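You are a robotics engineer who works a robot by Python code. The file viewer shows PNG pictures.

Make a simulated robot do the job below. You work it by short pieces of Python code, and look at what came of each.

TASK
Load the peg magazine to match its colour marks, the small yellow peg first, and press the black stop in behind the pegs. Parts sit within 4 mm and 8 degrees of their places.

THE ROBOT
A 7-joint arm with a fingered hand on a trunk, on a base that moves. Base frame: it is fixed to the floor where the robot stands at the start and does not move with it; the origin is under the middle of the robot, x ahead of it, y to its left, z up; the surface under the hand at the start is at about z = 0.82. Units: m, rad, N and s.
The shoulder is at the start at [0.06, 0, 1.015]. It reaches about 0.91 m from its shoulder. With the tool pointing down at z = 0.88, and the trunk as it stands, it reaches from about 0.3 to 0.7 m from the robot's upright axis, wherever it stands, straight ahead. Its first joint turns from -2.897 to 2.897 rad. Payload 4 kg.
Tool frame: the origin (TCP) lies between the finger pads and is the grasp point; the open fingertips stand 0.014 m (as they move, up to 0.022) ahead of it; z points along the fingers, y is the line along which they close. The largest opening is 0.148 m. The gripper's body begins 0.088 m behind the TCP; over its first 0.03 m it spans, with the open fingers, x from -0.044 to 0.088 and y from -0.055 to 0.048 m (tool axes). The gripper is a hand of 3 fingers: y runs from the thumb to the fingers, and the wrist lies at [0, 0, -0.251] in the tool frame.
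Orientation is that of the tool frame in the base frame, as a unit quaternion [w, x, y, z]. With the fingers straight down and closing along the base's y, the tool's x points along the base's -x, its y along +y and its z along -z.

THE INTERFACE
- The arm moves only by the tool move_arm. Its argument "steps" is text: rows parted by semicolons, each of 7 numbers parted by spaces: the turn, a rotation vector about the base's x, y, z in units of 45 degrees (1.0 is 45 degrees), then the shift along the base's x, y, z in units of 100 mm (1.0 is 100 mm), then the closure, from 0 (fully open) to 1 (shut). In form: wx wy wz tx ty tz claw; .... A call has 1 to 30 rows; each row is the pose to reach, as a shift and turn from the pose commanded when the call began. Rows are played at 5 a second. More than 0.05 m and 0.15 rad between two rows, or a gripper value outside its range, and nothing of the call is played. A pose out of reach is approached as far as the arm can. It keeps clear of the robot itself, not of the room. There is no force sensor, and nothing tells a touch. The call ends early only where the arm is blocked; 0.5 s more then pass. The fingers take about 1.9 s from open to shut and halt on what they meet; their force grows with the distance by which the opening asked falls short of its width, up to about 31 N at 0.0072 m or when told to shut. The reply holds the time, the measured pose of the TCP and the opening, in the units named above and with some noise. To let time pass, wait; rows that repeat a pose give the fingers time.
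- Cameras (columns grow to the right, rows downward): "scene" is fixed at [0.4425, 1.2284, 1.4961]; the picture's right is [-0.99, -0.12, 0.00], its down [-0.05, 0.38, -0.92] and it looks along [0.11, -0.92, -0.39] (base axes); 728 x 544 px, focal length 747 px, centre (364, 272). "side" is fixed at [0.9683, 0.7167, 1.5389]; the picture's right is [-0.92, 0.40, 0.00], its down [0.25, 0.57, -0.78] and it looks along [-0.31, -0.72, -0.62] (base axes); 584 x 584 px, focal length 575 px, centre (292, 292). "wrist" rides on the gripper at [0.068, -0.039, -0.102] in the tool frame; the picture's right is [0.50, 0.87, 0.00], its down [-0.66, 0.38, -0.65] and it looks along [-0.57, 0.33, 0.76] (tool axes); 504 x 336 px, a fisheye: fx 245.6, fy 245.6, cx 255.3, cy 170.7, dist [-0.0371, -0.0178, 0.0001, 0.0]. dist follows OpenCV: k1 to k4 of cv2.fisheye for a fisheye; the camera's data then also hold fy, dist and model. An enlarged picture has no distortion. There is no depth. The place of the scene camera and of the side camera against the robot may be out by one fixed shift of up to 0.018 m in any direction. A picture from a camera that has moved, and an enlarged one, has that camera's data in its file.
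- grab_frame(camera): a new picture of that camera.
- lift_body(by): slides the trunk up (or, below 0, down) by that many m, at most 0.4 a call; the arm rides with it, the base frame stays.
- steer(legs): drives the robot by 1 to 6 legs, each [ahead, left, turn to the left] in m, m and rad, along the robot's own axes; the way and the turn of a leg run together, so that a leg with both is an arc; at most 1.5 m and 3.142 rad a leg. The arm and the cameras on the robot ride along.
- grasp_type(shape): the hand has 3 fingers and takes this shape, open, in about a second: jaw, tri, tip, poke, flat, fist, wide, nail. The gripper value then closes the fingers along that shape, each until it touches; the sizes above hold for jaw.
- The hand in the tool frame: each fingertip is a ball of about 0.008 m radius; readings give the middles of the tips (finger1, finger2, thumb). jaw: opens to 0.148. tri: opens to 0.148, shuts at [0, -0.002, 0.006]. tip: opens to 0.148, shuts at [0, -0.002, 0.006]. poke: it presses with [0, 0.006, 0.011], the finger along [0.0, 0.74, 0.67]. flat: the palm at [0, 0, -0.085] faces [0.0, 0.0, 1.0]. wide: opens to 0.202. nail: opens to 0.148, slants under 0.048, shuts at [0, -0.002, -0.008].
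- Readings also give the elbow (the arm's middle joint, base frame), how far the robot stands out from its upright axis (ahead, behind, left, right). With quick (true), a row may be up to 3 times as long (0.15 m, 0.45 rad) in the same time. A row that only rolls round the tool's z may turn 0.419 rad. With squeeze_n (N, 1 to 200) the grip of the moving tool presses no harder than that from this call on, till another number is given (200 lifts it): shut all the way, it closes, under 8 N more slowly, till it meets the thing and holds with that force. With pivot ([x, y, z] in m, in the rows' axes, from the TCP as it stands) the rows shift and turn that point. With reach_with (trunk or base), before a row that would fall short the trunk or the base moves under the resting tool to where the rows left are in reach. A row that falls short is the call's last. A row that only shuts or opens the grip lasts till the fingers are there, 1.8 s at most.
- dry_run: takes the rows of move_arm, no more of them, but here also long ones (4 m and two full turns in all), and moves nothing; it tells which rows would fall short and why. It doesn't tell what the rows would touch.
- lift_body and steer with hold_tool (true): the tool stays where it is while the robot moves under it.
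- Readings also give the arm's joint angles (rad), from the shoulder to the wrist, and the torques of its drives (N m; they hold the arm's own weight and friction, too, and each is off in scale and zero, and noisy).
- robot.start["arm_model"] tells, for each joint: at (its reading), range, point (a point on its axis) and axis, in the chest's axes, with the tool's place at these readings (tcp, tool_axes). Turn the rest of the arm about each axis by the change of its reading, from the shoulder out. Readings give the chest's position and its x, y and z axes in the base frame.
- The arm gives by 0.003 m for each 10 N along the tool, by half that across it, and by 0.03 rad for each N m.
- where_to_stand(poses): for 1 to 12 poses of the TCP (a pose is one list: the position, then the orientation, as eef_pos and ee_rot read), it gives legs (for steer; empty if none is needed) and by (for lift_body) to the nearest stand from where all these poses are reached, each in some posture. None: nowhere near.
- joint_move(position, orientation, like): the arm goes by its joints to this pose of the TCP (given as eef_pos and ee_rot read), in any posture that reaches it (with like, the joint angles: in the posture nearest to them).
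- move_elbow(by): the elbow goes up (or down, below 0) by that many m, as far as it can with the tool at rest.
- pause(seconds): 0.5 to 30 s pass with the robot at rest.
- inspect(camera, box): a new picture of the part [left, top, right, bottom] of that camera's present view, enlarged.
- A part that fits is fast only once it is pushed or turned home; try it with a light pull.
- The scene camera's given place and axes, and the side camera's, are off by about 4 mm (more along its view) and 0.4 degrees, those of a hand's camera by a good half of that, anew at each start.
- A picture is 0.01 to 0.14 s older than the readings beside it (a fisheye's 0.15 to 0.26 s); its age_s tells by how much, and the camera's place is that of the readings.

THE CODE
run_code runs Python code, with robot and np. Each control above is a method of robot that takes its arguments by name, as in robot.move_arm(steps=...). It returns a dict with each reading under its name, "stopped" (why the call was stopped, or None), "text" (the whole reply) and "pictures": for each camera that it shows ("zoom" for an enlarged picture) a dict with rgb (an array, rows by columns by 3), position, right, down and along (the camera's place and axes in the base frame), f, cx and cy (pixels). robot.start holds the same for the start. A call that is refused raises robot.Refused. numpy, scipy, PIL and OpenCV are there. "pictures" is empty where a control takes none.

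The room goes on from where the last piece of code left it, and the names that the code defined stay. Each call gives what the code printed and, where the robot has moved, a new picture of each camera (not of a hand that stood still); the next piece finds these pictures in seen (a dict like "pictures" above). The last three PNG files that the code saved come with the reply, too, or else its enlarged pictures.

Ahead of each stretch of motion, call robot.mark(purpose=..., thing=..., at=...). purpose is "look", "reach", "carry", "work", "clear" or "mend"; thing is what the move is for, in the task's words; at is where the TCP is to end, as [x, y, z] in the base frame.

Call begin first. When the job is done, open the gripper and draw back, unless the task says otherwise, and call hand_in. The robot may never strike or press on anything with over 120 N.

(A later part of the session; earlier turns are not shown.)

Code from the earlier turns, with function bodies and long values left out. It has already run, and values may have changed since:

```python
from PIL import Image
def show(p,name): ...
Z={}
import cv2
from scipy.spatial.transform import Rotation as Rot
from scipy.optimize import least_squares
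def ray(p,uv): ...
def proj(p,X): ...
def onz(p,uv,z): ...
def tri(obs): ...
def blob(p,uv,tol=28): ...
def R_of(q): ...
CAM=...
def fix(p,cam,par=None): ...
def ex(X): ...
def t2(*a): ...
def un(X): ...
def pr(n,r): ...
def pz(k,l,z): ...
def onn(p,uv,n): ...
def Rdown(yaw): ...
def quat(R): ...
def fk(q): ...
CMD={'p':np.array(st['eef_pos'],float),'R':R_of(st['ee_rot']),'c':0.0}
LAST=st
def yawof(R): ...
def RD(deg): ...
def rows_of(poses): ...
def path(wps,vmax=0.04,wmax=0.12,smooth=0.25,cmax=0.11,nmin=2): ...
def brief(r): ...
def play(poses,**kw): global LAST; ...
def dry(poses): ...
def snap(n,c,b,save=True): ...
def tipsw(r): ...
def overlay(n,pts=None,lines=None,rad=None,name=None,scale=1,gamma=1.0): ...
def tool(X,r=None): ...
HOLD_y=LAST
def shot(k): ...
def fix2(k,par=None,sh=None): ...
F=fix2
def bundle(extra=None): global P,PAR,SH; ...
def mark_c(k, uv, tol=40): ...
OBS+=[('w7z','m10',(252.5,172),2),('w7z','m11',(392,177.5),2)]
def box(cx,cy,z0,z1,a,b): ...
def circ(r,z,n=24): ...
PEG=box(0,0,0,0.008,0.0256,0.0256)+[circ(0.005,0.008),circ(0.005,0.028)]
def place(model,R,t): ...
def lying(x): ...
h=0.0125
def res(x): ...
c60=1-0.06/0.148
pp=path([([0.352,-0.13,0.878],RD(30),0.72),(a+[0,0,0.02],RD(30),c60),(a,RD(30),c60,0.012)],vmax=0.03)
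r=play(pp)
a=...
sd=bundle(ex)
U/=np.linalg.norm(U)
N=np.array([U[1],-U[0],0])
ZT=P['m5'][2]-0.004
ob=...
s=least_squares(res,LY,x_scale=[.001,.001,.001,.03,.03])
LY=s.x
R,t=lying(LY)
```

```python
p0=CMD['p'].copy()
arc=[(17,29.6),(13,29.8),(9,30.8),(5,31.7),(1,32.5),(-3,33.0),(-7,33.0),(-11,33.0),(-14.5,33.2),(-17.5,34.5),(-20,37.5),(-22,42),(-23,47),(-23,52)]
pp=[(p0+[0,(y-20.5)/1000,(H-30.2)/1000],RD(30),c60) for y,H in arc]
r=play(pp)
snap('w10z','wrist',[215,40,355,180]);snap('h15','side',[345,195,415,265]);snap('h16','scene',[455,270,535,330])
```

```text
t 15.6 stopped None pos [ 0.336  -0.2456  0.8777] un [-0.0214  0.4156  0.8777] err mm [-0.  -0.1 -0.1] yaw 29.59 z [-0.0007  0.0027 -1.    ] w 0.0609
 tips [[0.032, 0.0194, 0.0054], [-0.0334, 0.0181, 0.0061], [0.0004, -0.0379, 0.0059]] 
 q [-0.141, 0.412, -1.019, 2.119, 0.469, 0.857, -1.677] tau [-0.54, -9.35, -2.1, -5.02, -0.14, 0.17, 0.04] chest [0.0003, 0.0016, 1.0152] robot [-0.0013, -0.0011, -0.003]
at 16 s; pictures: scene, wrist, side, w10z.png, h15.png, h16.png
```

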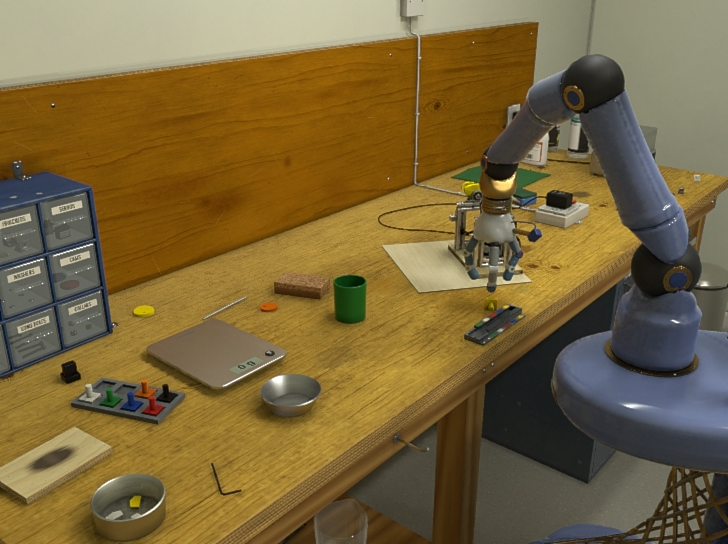

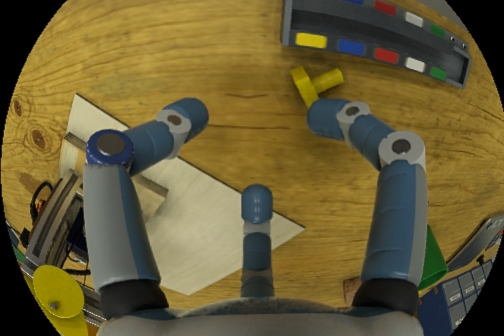

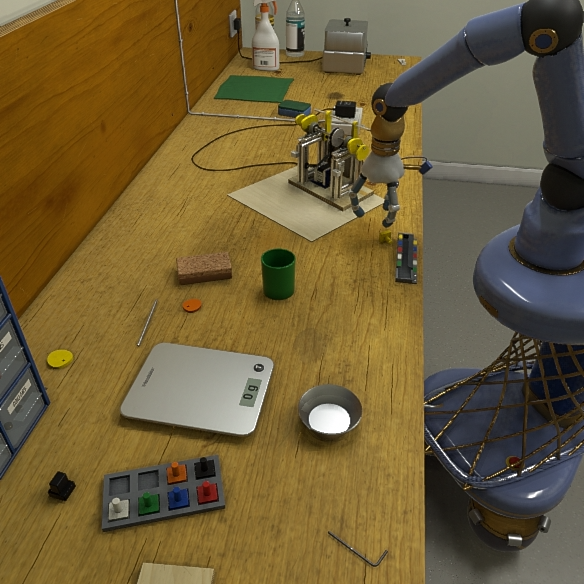

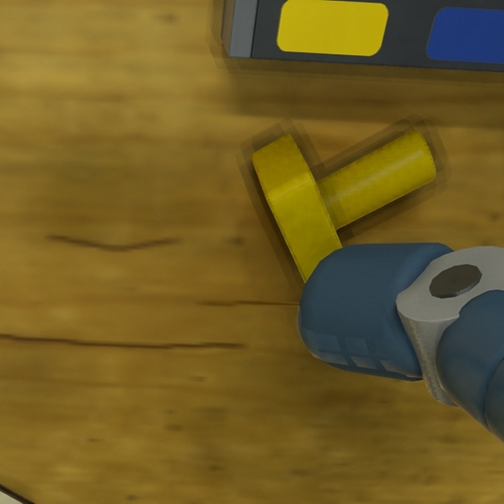

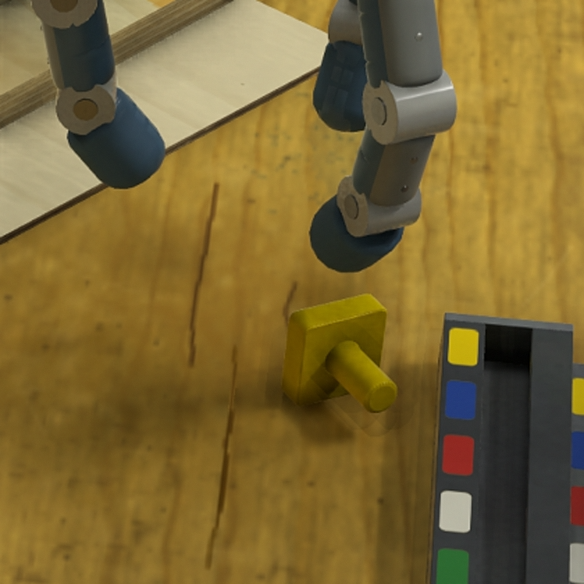

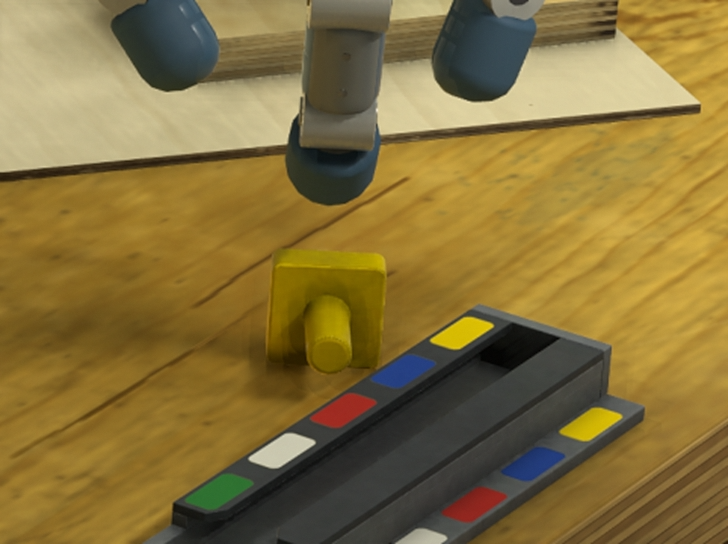

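```python
ob=[('w10z',(-h,h,0.0003),(270,190)),('w10z',(-h,h,0.0077),(311,172)),('w10z',(h,h,0.0003),(251,153)),('w10z',(h,h,0.0077),(289,133)),('w10z',(0,0,0.028),(427,152)),
('h15',(-h,-h,0.0003),(290,312)),('h15',(-h,-h,0.0077),(303,330)),('h15',(-h,h,0.0003),(372,292)),('h15',(-h,h,0.0077),(388,310)),('h15',(0,0,0.028),(380,398)),('h15',(h,-h,0.0077),(298,408)),
('h16',(-h,-h,0.0077),(273,264)),('h16',(-h,h,0.0077),(386,268)),('h16',(0,0,0.028),(329,353)),('h16',(h,-h,0.0077),(268,363))]
s=least_squares(res,[0.336,-0.21,0.833,1.57,0.0],x_scale=[.001,.001,.001,.03,.03]);print(s.x,np.degrees(s.x[3:]),s.fun)
LY=s.x;R,t=lying(LY);print('rear top edge',R@[-0.0128,0,0.0]+t,'tip',R@[0.0,0,0.028]+t)
for n in ['w10z','h15','h16']: overlay(n,list(tipsw(LAST)),lines=place(PEG,R,t),rad=0.008,scale=1.5)
print(tipsw(LAST))
```

```text
[ 0.3352 -0.211   0.8335  1.5825  0.0056] [90.6728  0.3193] [ 1.3079  1.1633 -0.2874 -0.5886  1.9926 -1.6644 -0.6331 -1.4019 -2.8027 -0.8021  0.5852  1.2653  1.1849 -0.7651 -0.3538  1.2025 -1.1349 -0.9118
  0.1028 -0.959  -1.1114 -0.9496 -0.0012 -0.3034 -1.4623  0.3026 -0.2342  0.2986 -1.0876 -0.8774  0.752 ]
rear top edge [ 0.3352 -0.2109  0.8463] tip [ 0.3349 -0.183   0.8334]
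[[ 0.3371 -0.2082  0.8724]
 [ 0.3682 -0.2657  0.8715]
 [ 0.3028 -0.2639  0.8718]]
at 16 s; pictures: w10z.png, h15.png, h16.png
```

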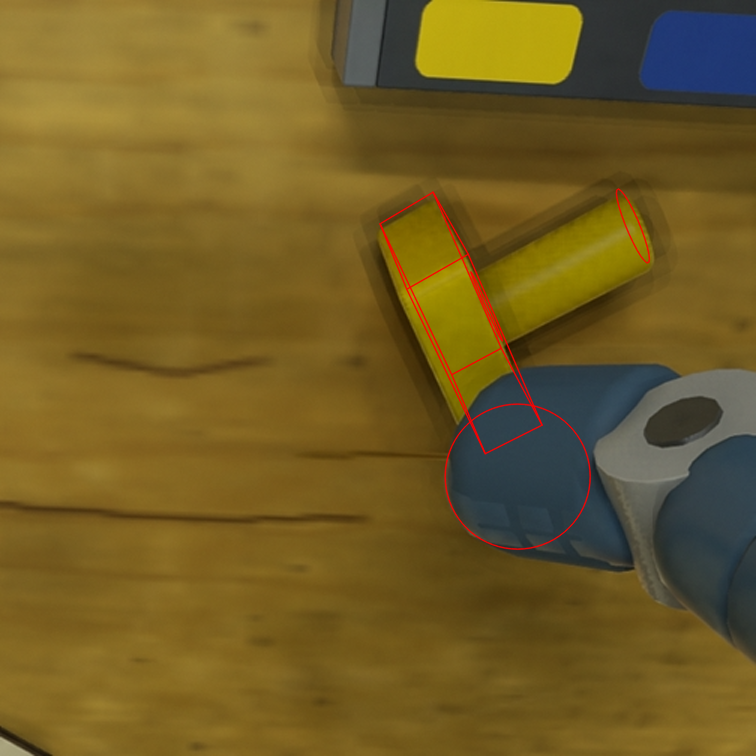

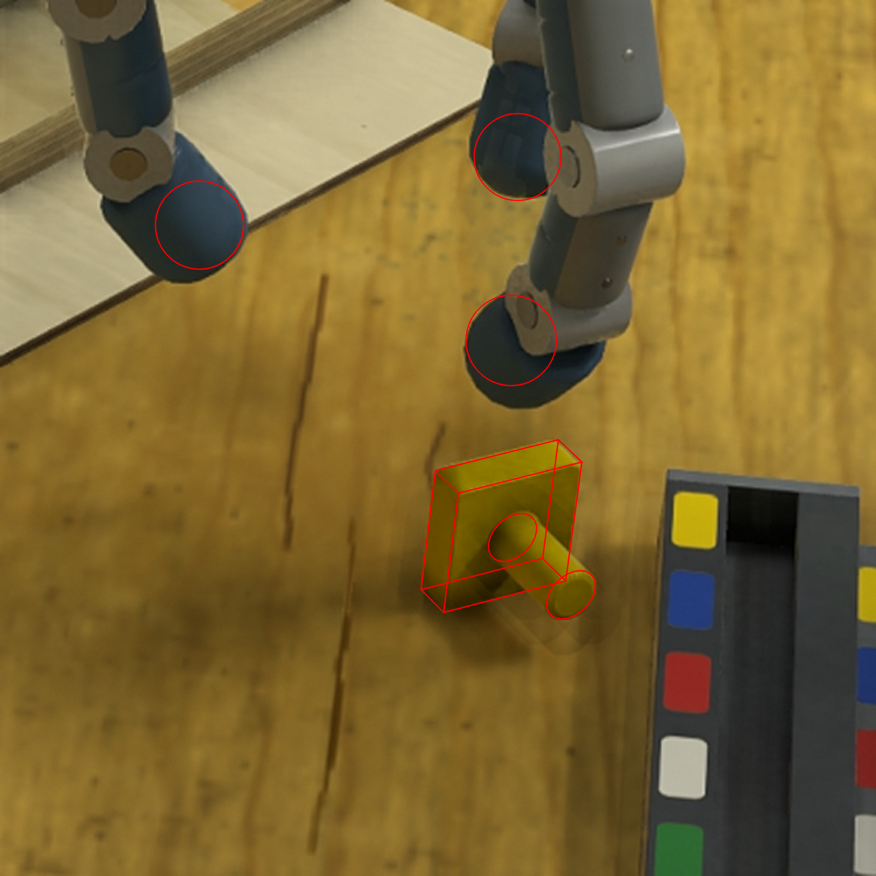

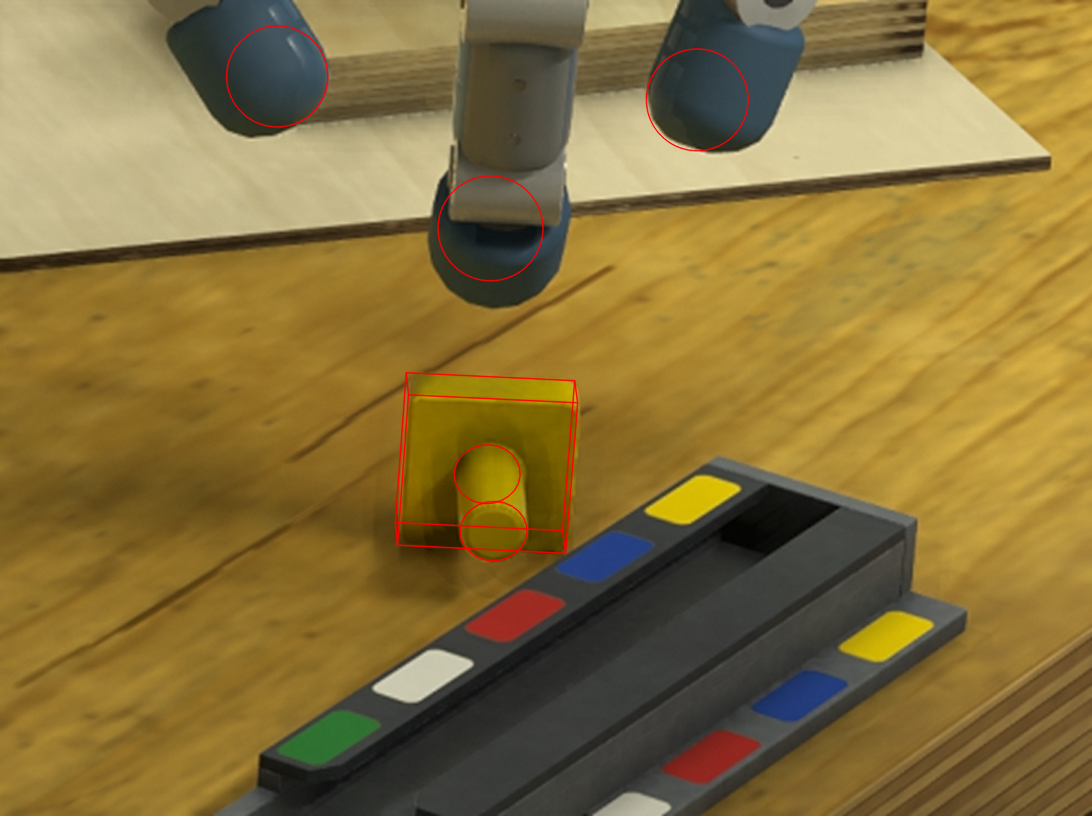

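```python
p0=CMD['p'].copy(); b0=np.array([0.3363,-0.2076,0.8717])
def ball(y,H): return (p0+np.array([0.3353,-0.211+y/1000,0.8207+H/1000])-b0,RD(30),c60)
pp=[ball(2,45),ball(0.8,39),ball(0.5,35.5),ball(0.5,33.3),ball(0.3,33.0),ball(-2.5,32.9),ball(-5.5,32.7),ball(-8.5,32.2),ball(-11.5,31.4)]
r=play(pp)
snap('w11z','wrist',[250,60,370,180]);snap('h17','side',[345,195,415,265]);snap('h18','scene',[455,270,535,330])
```

```text
t 17.8 stopped None pos [ 0.3352 -0.2608  0.859 ] un [-0.0346  0.4233  0.859 ] err mm [ 0.2 -0.4  0.8] yaw 29.59 z [-0.0025  0.0037 -1.    ] w 0.0598
 tips [[0.034, 0.0178, 0.0051], [-0.0334, 0.0181, 0.0061], [0.0004, -0.0379, 0.0059]] 
 q [-0.037, 0.473, -0.951, 2.105, 0.531, 0.826, -1.756] tau [-0.67, -10.05, -2.17, -4.23, -0.07, 0.07, 0.03] chest [0.0003, 0.0016, 1.0152] robot [-0.0013, -0.0011, -0.003]
at 18 s; pictures: scene, wrist, side, w11z.png, h17.png, h18.png
```

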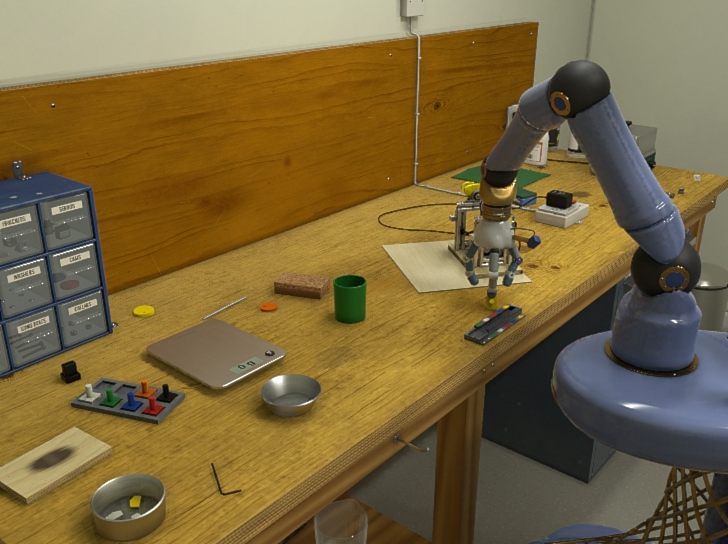

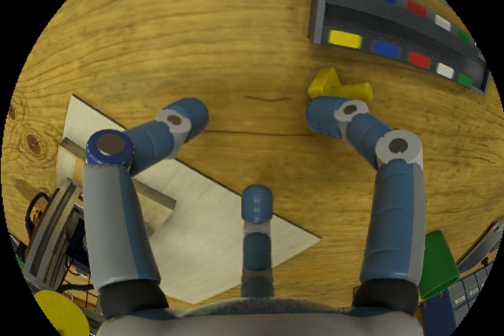

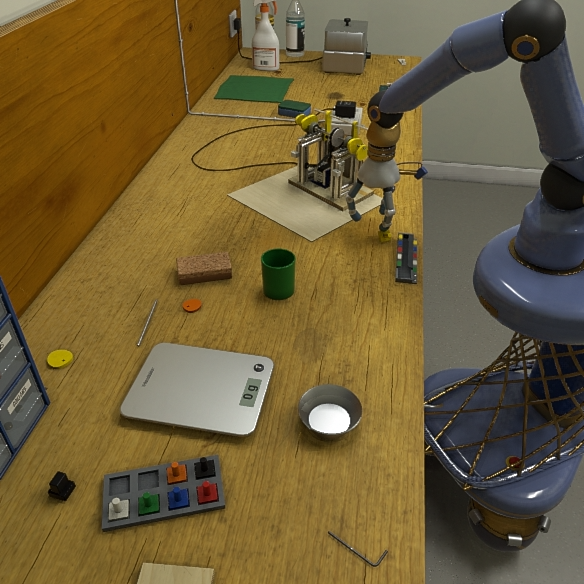

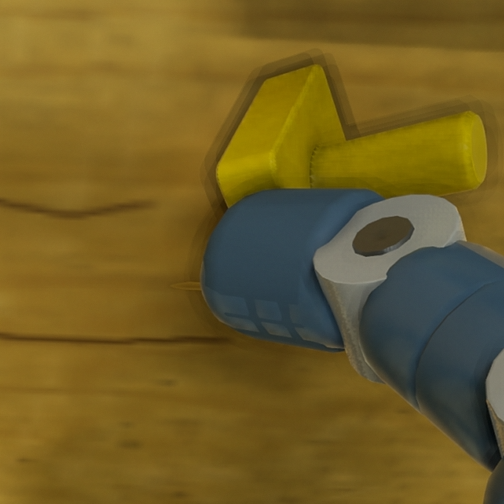

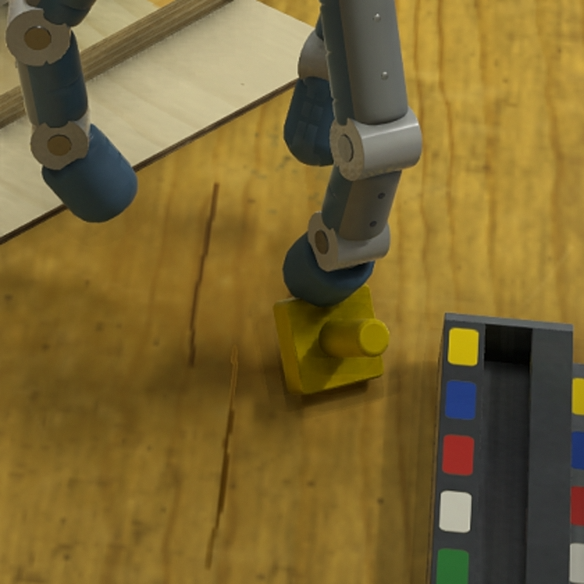

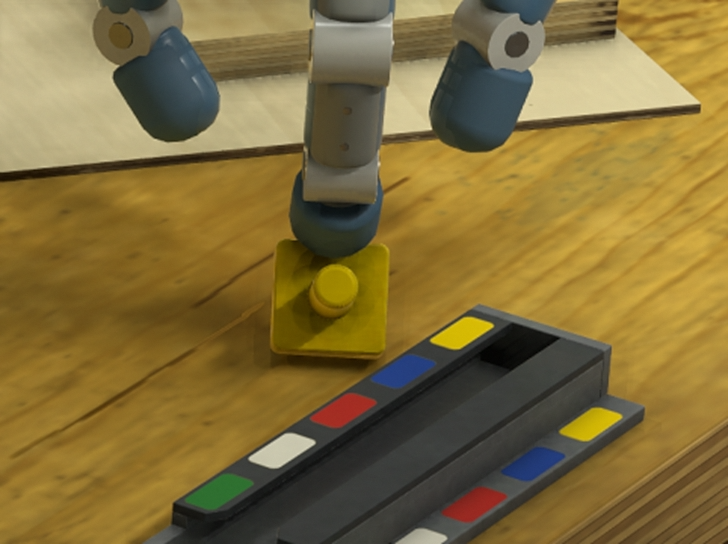

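```python
pp=[ball(-14.5,31.2),ball(-18,30.6),ball(-21.5,30.1),ball(-25,30.0),ball(-28.5,31),ball(-31.5,35),ball(-33,42),ball(-33,49)]
r=play(pp)
snap('w12z','wrist',[280,40,400,160]);snap('h19','side',[345,195,415,265]);snap('h20','scene',[455,270,535,330])
```

```text
t 20.0 stopped None pos [ 0.3347 -0.2827  0.8766] un [-0.0532  0.4349  0.8766] err mm [-0.3 -0.8  0.8] yaw 29.59 z [ 0.0003  0.0045 -1.    ] w 0.0601
 tips [[0.0334, 0.0184, 0.0063], [-0.0334, 0.0181, 0.0061], [0.0004, -0.0379, 0.0059]] 
 q [-0.01, 0.48, -0.984, 2.033, 0.517, 0.897, -1.777] tau [0.15, -10.08, -2.3, -5.15, -0.08, 0.17, 0.05] chest [0.0002, 0.0016, 1.0147] robot [-0.0013, -0.0011, -0.003]
at 20 s; pictures: scene, wrist, side, w12z.png, h19.png, h20.png
```

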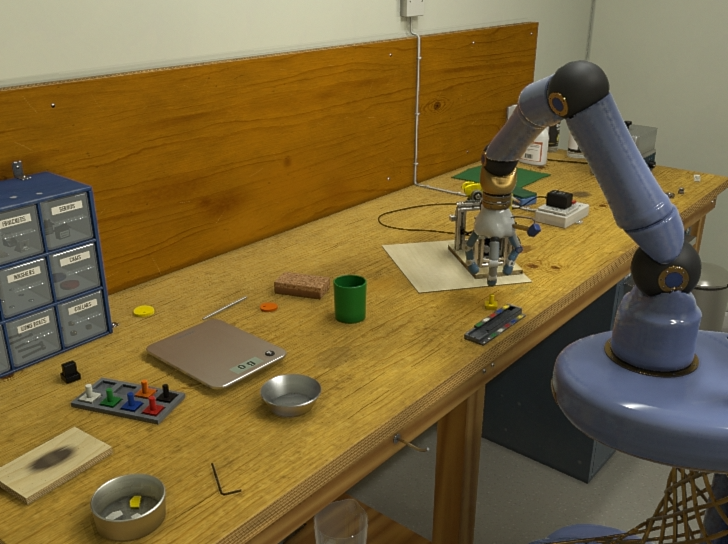

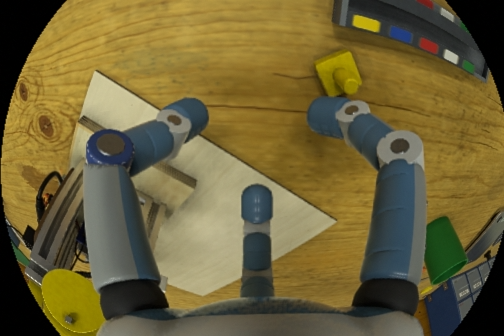

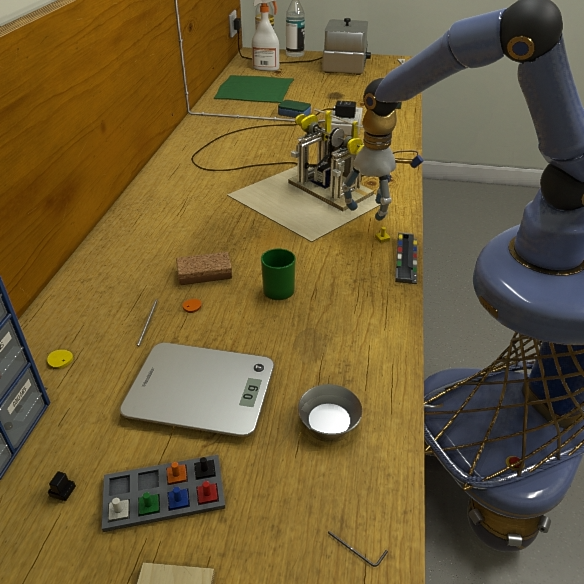

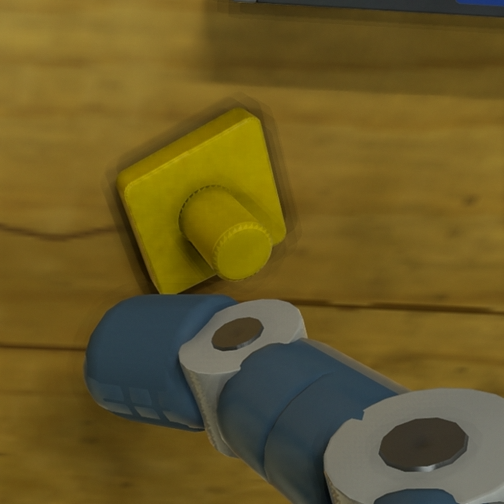

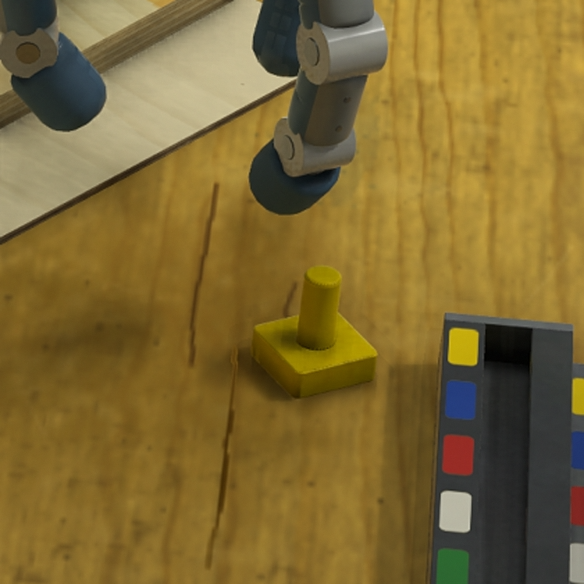

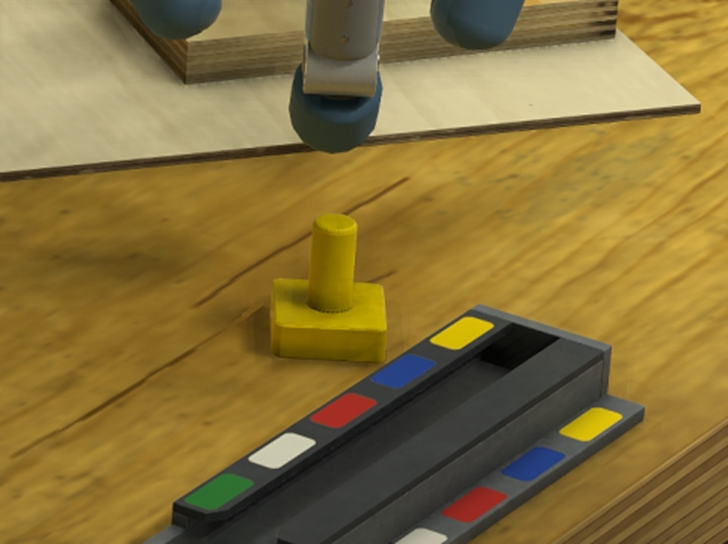

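```python
def fitpeg(ob,x0,tilt=False,z=None):
    def RT(x): return (Rot.from_rotvec([x[4],x[5],0])*Rot.from_rotvec([0,0,x[3]])).as_matrix(),x[:3]
    def res(x):
        R,t=RT(x); r=[]
        for k,X,uv in ob:
            p=F(k);Xw=R@np.array(X)+t;sc=p['f']/((Xw-p['position'])@p['along'])
            r.append((proj(p,Xw)[0]-uv)/sc/(0.0002 if CAM[k]=='wrist' else 0.0006))
        r.append(x[4:6]/(0.05 if tilt else 1e-4))
        if z is not None: r.append([(x[2]-z)/0.0004])
        return np.concatenate(r)
    s=least_squares(res,list(x0[:3])+[np.radians(x0[3]),0,0],x_scale=[.001]*3+[.03]*3)
    R,t=RT(s.x);print('peg',t,'un',un(t),'yaw',np.degrees(s.x[3]),'tilt',np.degrees(s.x[4:]),'rms',np.sqrt(np.mean(s.fun**2)));return R,t
hh=0.0124;zt=0.0078
ob=[('w12z',(0,0,0.028),(243,252)),('w12z',(-hh,-hh,zt),(122,188)),('w12z',(-hh,hh,zt),(259,120)),('w12z',(hh,hh,zt),(286,240)),
('h19',(0,0,0.028),(323,274)),('h19',(hh,hh,zt),(303,373)),('h19',(-hh,hh,zt),(378,353)),('h19',(hh,-hh,zt),(253,328)),('h20',(0,0,0.028),(335,222)),('h20',(hh,hh,zt),(274,324)),('h20',(-hh,hh,zt),(386,330))]
R,t=fitpeg(ob,[0.335,-0.223,ZT,0]);YR,YT=R,t
overlay('w12z',lines=place(PEG,R,t),scale=1.5)
```

```text
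peg [ 0.3345 -0.2194  0.8224] un [-0.0003  0.4     0.8224] yaw -0.8046283913382721 tilt [0. 0.] rms 2.106506236180119
at 20 s; pictures: w12z.png
```

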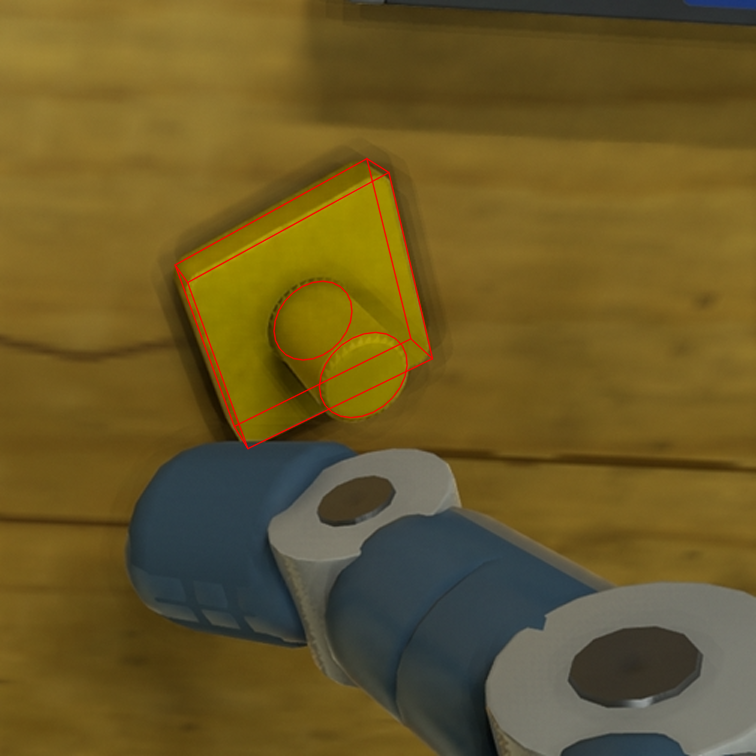

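```python
def ortho(k,z,u0,u1,n0,n1,res=0.0001,gamma=0.6):
    uu=np.arange(u0,u1,res);nn=np.arange(n0,n1,res)
    A,B=np.meshgrid(uu,nn)
    X=A.reshape(-1,1)*U+B.reshape(-1,1)*N+[0,0,z]
    uv=proj(F(k),X).astype(np.float32).reshape(len(nn),len(uu),2)
    im=cv2.remap(np.asarray(Z[k]['rgb']).astype(np.uint8),uv[...,0],uv[...,1],cv2.INTER_CUBIC)
    return (255*(im/255.)**gamma).astype(np.uint8)
def grid(im,u0,n0,res=0.0001,step=0.005):
    im=im.copy();H,W=im.shape[:2]
    for u in np.arange(np.ceil(u0/step)*step,u0+W*res,step):
        x=int(round((u-u0)/res));cv2.line(im,(x,0),(x,10),(255,0,0),1);cv2.putText(im,'%d'%round(u*1000),(x-10,22),0,0.35,(255,0,0),1)
    for n in np.arange(np.ceil(n0/step)*step,n0+H*res,step):
        y=int(round((n-n0)/res));cv2.line(im,(0,y),(10,y),(255,0,0),1);cv2.putText(im,'%d'%round(n*1000),(12,y+4),0,0.35,(255,0,0),1)
    return im
zw=P['m9'][2]+0.006
ims=[grid(ortho(k,zw,0.105,0.16,0.318,0.37),0.105,0.318) for k in ['w7z','h9','mag2','magw']]
Image.fromarray(np.vstack([np.hstack(ims[:2]),np.hstack(ims[2:])])).save('o.png')
```

```text
at 20 s; pictures: o.png
```

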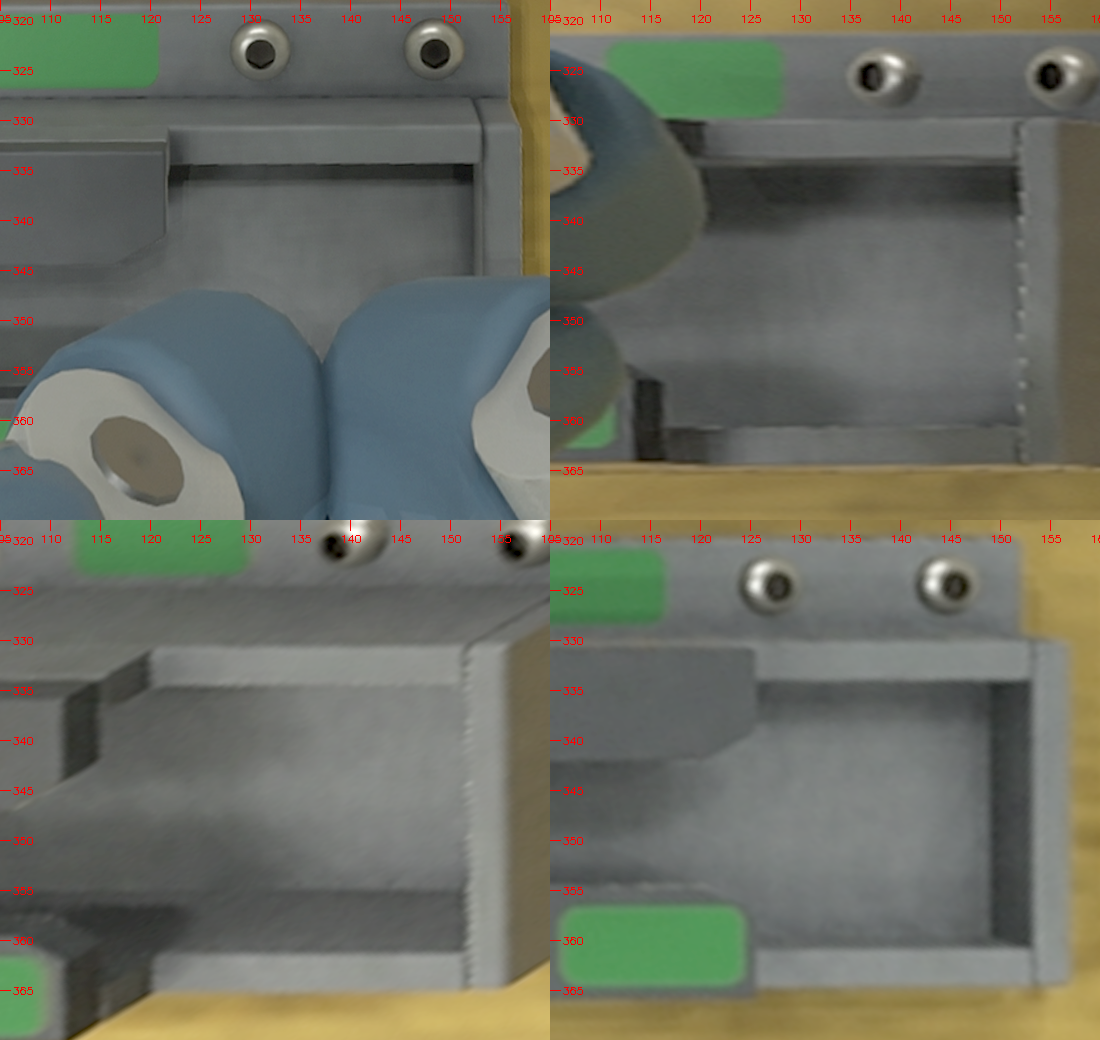

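```python
g=np.array([0.3347,-0.2190,0.8497])
robot.mark(purpose='reach',thing='small yellow peg',at=list(g))
pp=path([(g+[0,-0.008,0.026],RD(30.5),0.8),(g+[0,0,0.016],RD(30.5),0.8,0.015),(g,RD(30.5),0.8,0.01)],vmax=0.025)
r=play(pp)
snap('w13z','wrist',[200,100,315,215]);snap('h21','side',[350,195,420,265]);snap('h22','scene',[455,265,535,325])
```

```text
t 21.7 stopped None pos [ 0.3364 -0.2203  0.8498] un [-0.0001  0.4021  0.8498] err mm [ 1.7 -1.3  0.1] yaw 30.10 z [ 0.  0. -1.] w 0.0305
 tips [[0.0183, 0.0107, 0.0048], [-0.0185, 0.0112, 0.0041], [0.0003, -0.0223, 0.0051]] 
 q [-0.18, 0.428, -0.988, 2.208, 0.527, 0.761, -1.688] tau [-0.05, -9.13, -1.93, -4.27, -0.06, 0.08, -0.01] chest [0.0002, 0.0016, 1.0146] robot [-0.0013, -0.0011, -0.003]
at 22 s; pictures: scene, wrist, side, w13z.png, h21.png, h22.png
```

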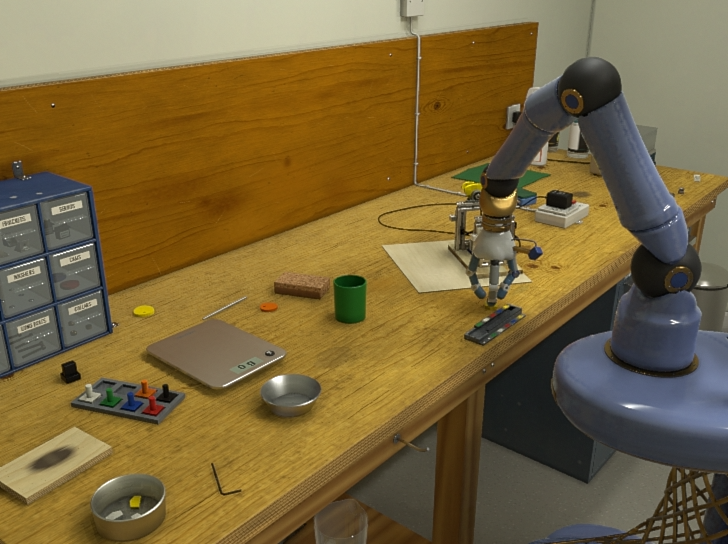

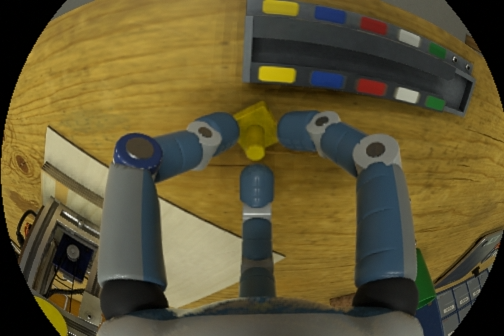

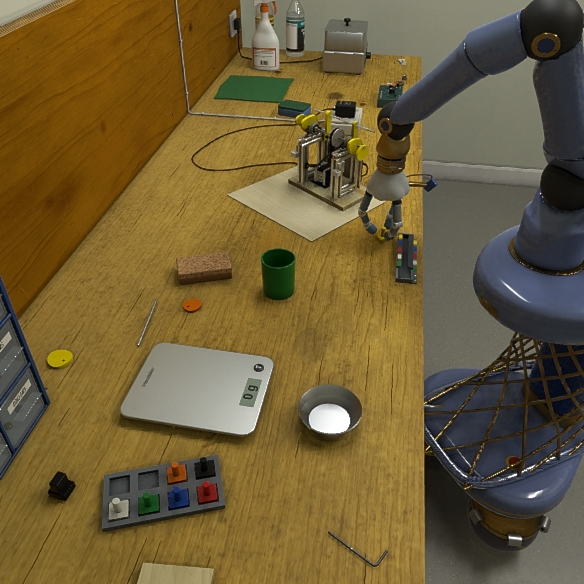

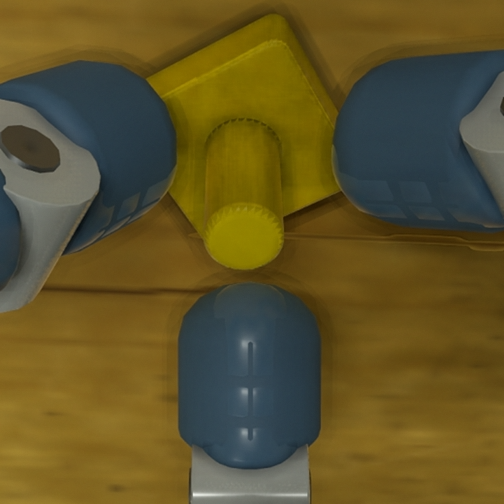

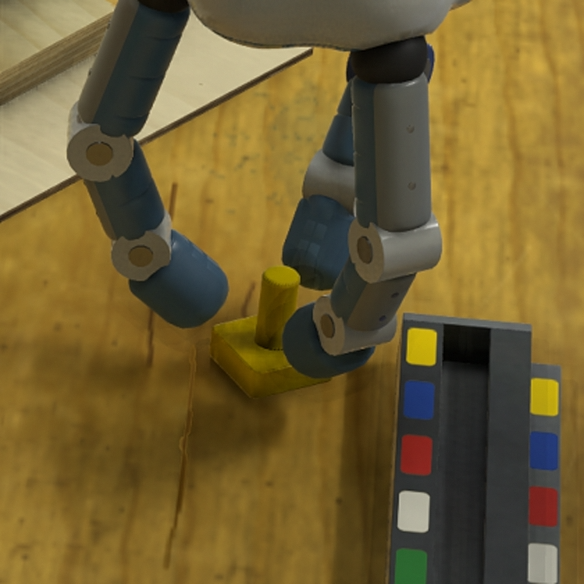

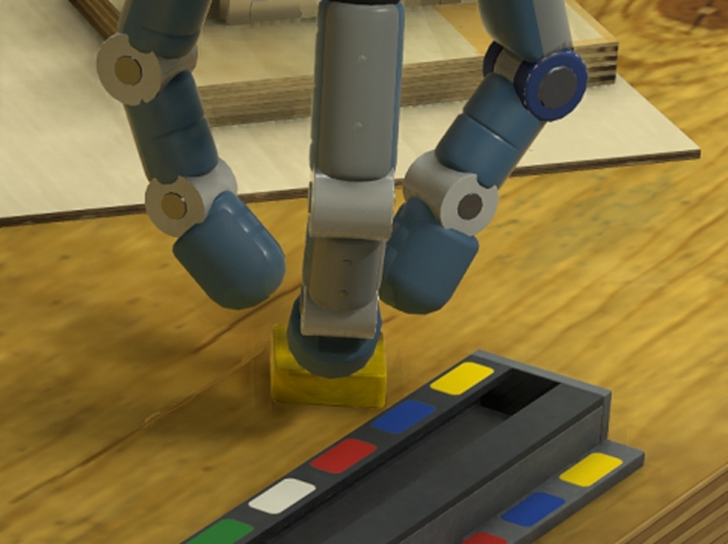

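```python
snap('w14z','wrist',[200,100,315,215])
r=robot.dry_run(steps='0 0 0 0 0 0 0.8'); print(r['text']);print(tipsw(LAST))
print(Z['w14z']['position'],Z['w13z']['position'],seen['wrist']['position'])
print('stem top in tool',tool(YR@[0,0,0.028]+YT), tool(onz(F('w14z'),(244,238),0.849)))
```

```text
every row is in reach
fingertips at the last pose, as now bent (base frame): [[0.334, -0.197, 0.845], [0.354, -0.23, 0.845], [0.316, -0.23, 0.845]]
[[ 0.3365 -0.1991  0.845 ]
 [ 0.3554 -0.2307  0.8457]
 [ 0.317  -0.2312  0.8447]]
[ 0.2662 -0.1803  0.9516] [ 0.2662 -0.1803  0.9516] [ 0.2662 -0.1803  0.9516]
stem top in tool [ 0.0017 -0.0012 -0.0006] [ 0.0019 -0.0028  0.0008]
at 22 s; pictures: scene, wrist, side, w14z.png
```

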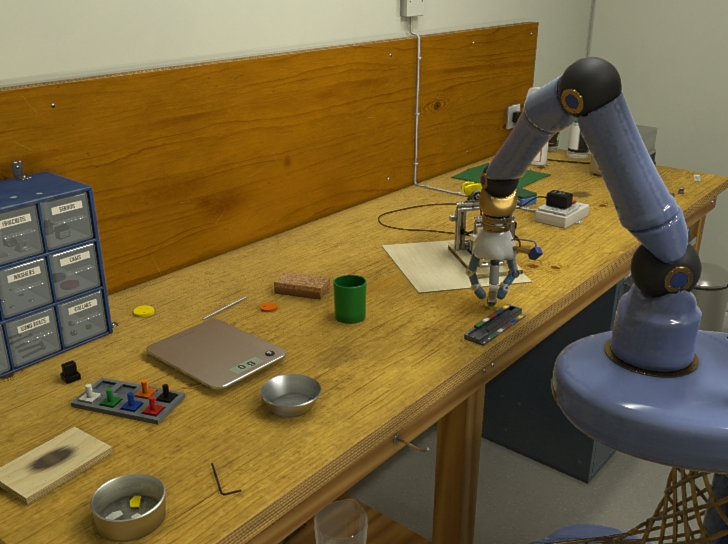

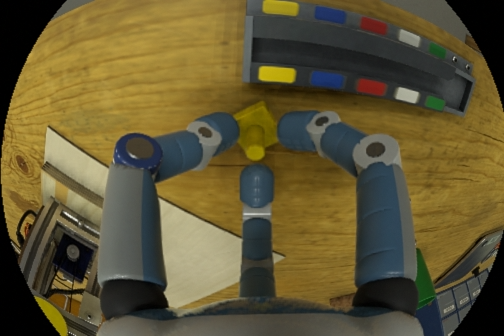

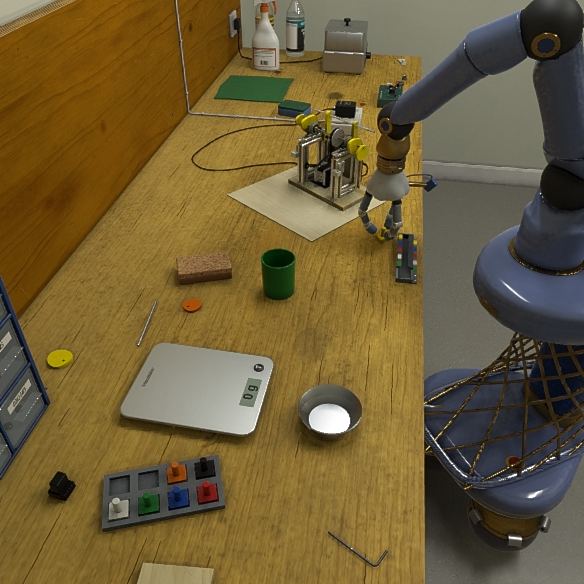

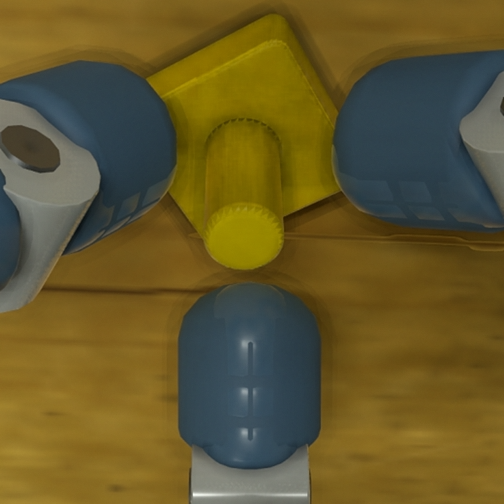

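```python
print('held before',tool(onz(F('w3z'),(241,414),0.8548),HOLD_y))
d=(YR@[0,0,0.028]+YT)-np.array(LAST['eef_pos']);print(d)
g2=CMD['p']+[-0.0018,0.0013,-0.0003]
r=play([(g2,RD(30.5),0.8),(g2,RD(30.5),1.0),(g2,RD(30.5),1.0),(g2,RD(30.5),1.0)],squeeze_n=7)
snap('w15z','wrist',[215,90,300,175]);snap('h23','side',[350,195,420,265]);snap('h24','scene',[455,265,535,325])
```

```text
held before [ 0.0005 -0.0023 -0.0044]
[-0.0019  0.0009  0.0006]
t 23.5 stopped None pos [ 0.3333 -0.2179  0.85  ] un [0.0003 0.3982 0.85  ] err mm [ 0.4 -0.2  0.6] yaw 30.10 z [ 0.  0. -1.] w 0.0056
 tips [[0.009, 0.005, 0.0048], [-0.0117, 0.0072, 0.0063], [0.0, -0.0097, 0.006]] 
 q [-0.187, 0.421, -0.99, 2.217, 0.524, 0.757, -1.684] tau [-0.09, -8.57, -1.66, -4.39, -0.05, 0.11, 0.01] chest [0.0002, 0.0016, 1.0146] robot [-0.0013, -0.0011, -0.003]
at 24 s; pictures: scene, wrist, side, w15z.png, h23.png, h24.png
```

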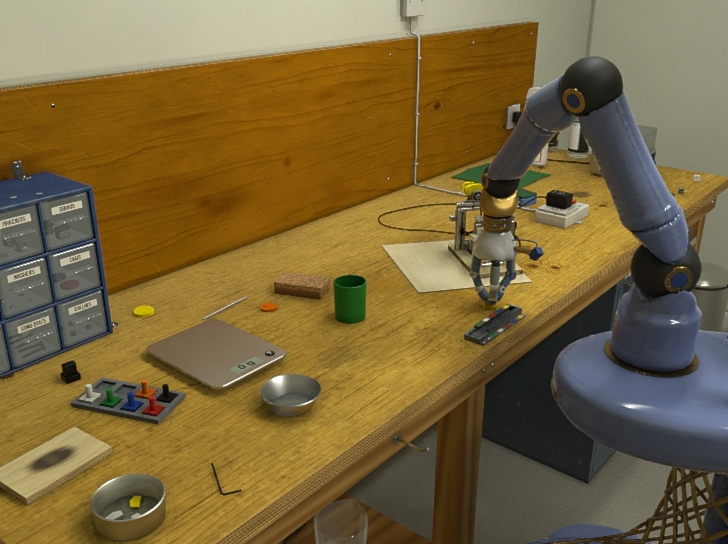

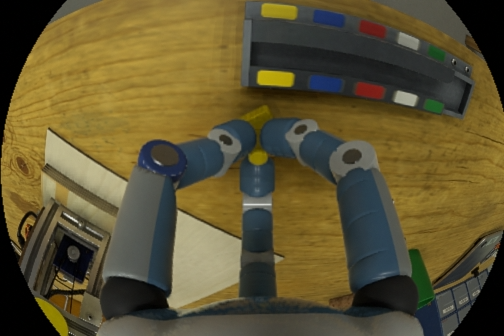

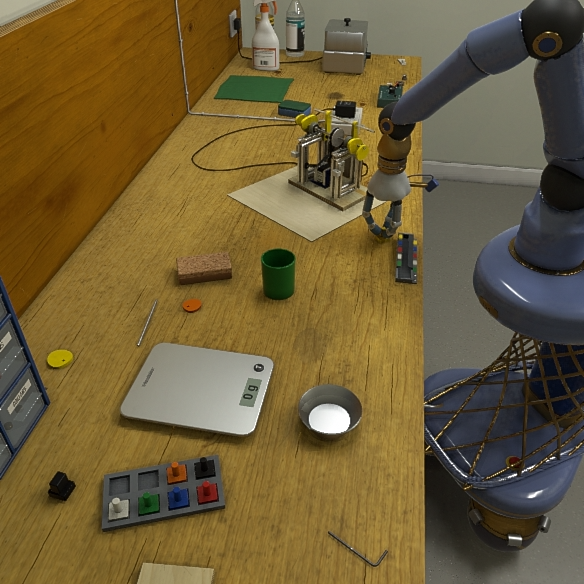

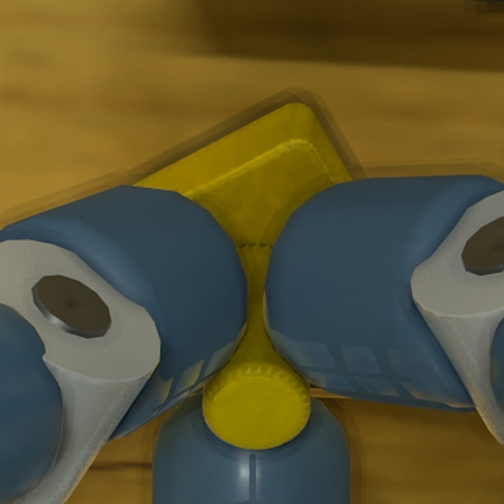

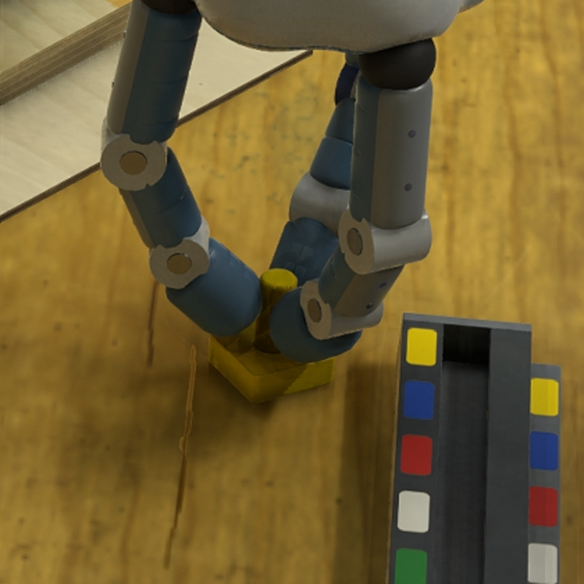

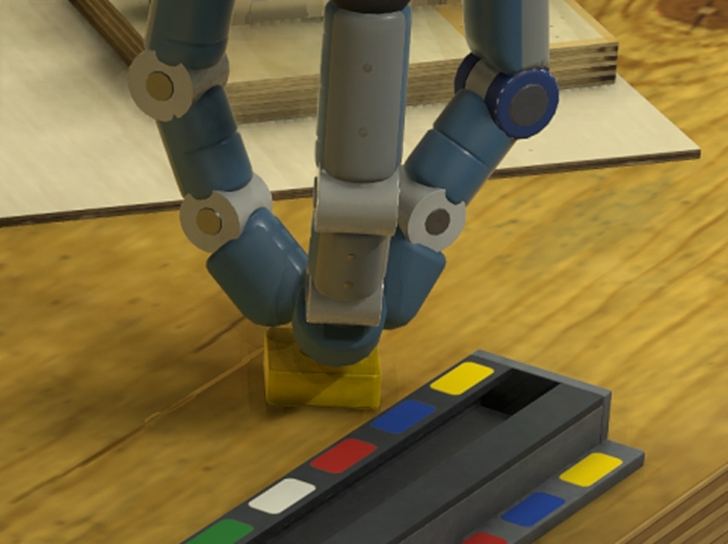

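```python
robot.mark(purpose='carry',thing='small yellow peg',at=[0.365,-0.077,0.866])
p0=CMD['p'].copy()
r=play([(p0+[0,0,z],RD(30.5),1.0) for z in (0.001,0.003,0.005,0.007,0.009,0.010,0.0105)],squeeze_n=5)
snap('w16z','wrist',[215,90,300,175]);snap('h25','side',[350,195,420,265]);snap('h26','scene',[455,265,535,325])
```

```text
t 25.2 stopped None pos [ 0.3331 -0.2191  0.861 ] un [-0.0009  0.3987  0.861 ] err mm [ 0.2 -1.4  1.1] yaw 30.10 z [ 0.001   0.0017 -1.    ] w 0.0051
 tips [[0.0086, 0.0048, 0.0068], [-0.0117, 0.0072, 0.0063], [0.0, -0.0097, 0.006]] 
 q [-0.211, 0.394, -1.019, 2.206, 0.485, 0.782, -1.656] tau [-0.26, -8.27, -1.64, -4.8, -0.06, 0.16, 0.02] chest [0.0002, 0.0016, 1.0146] robot [-0.0013, -0.0011, -0.003]
at 25 s; pictures: scene, wrist, side, w16z.png, h25.png, h26.png
```

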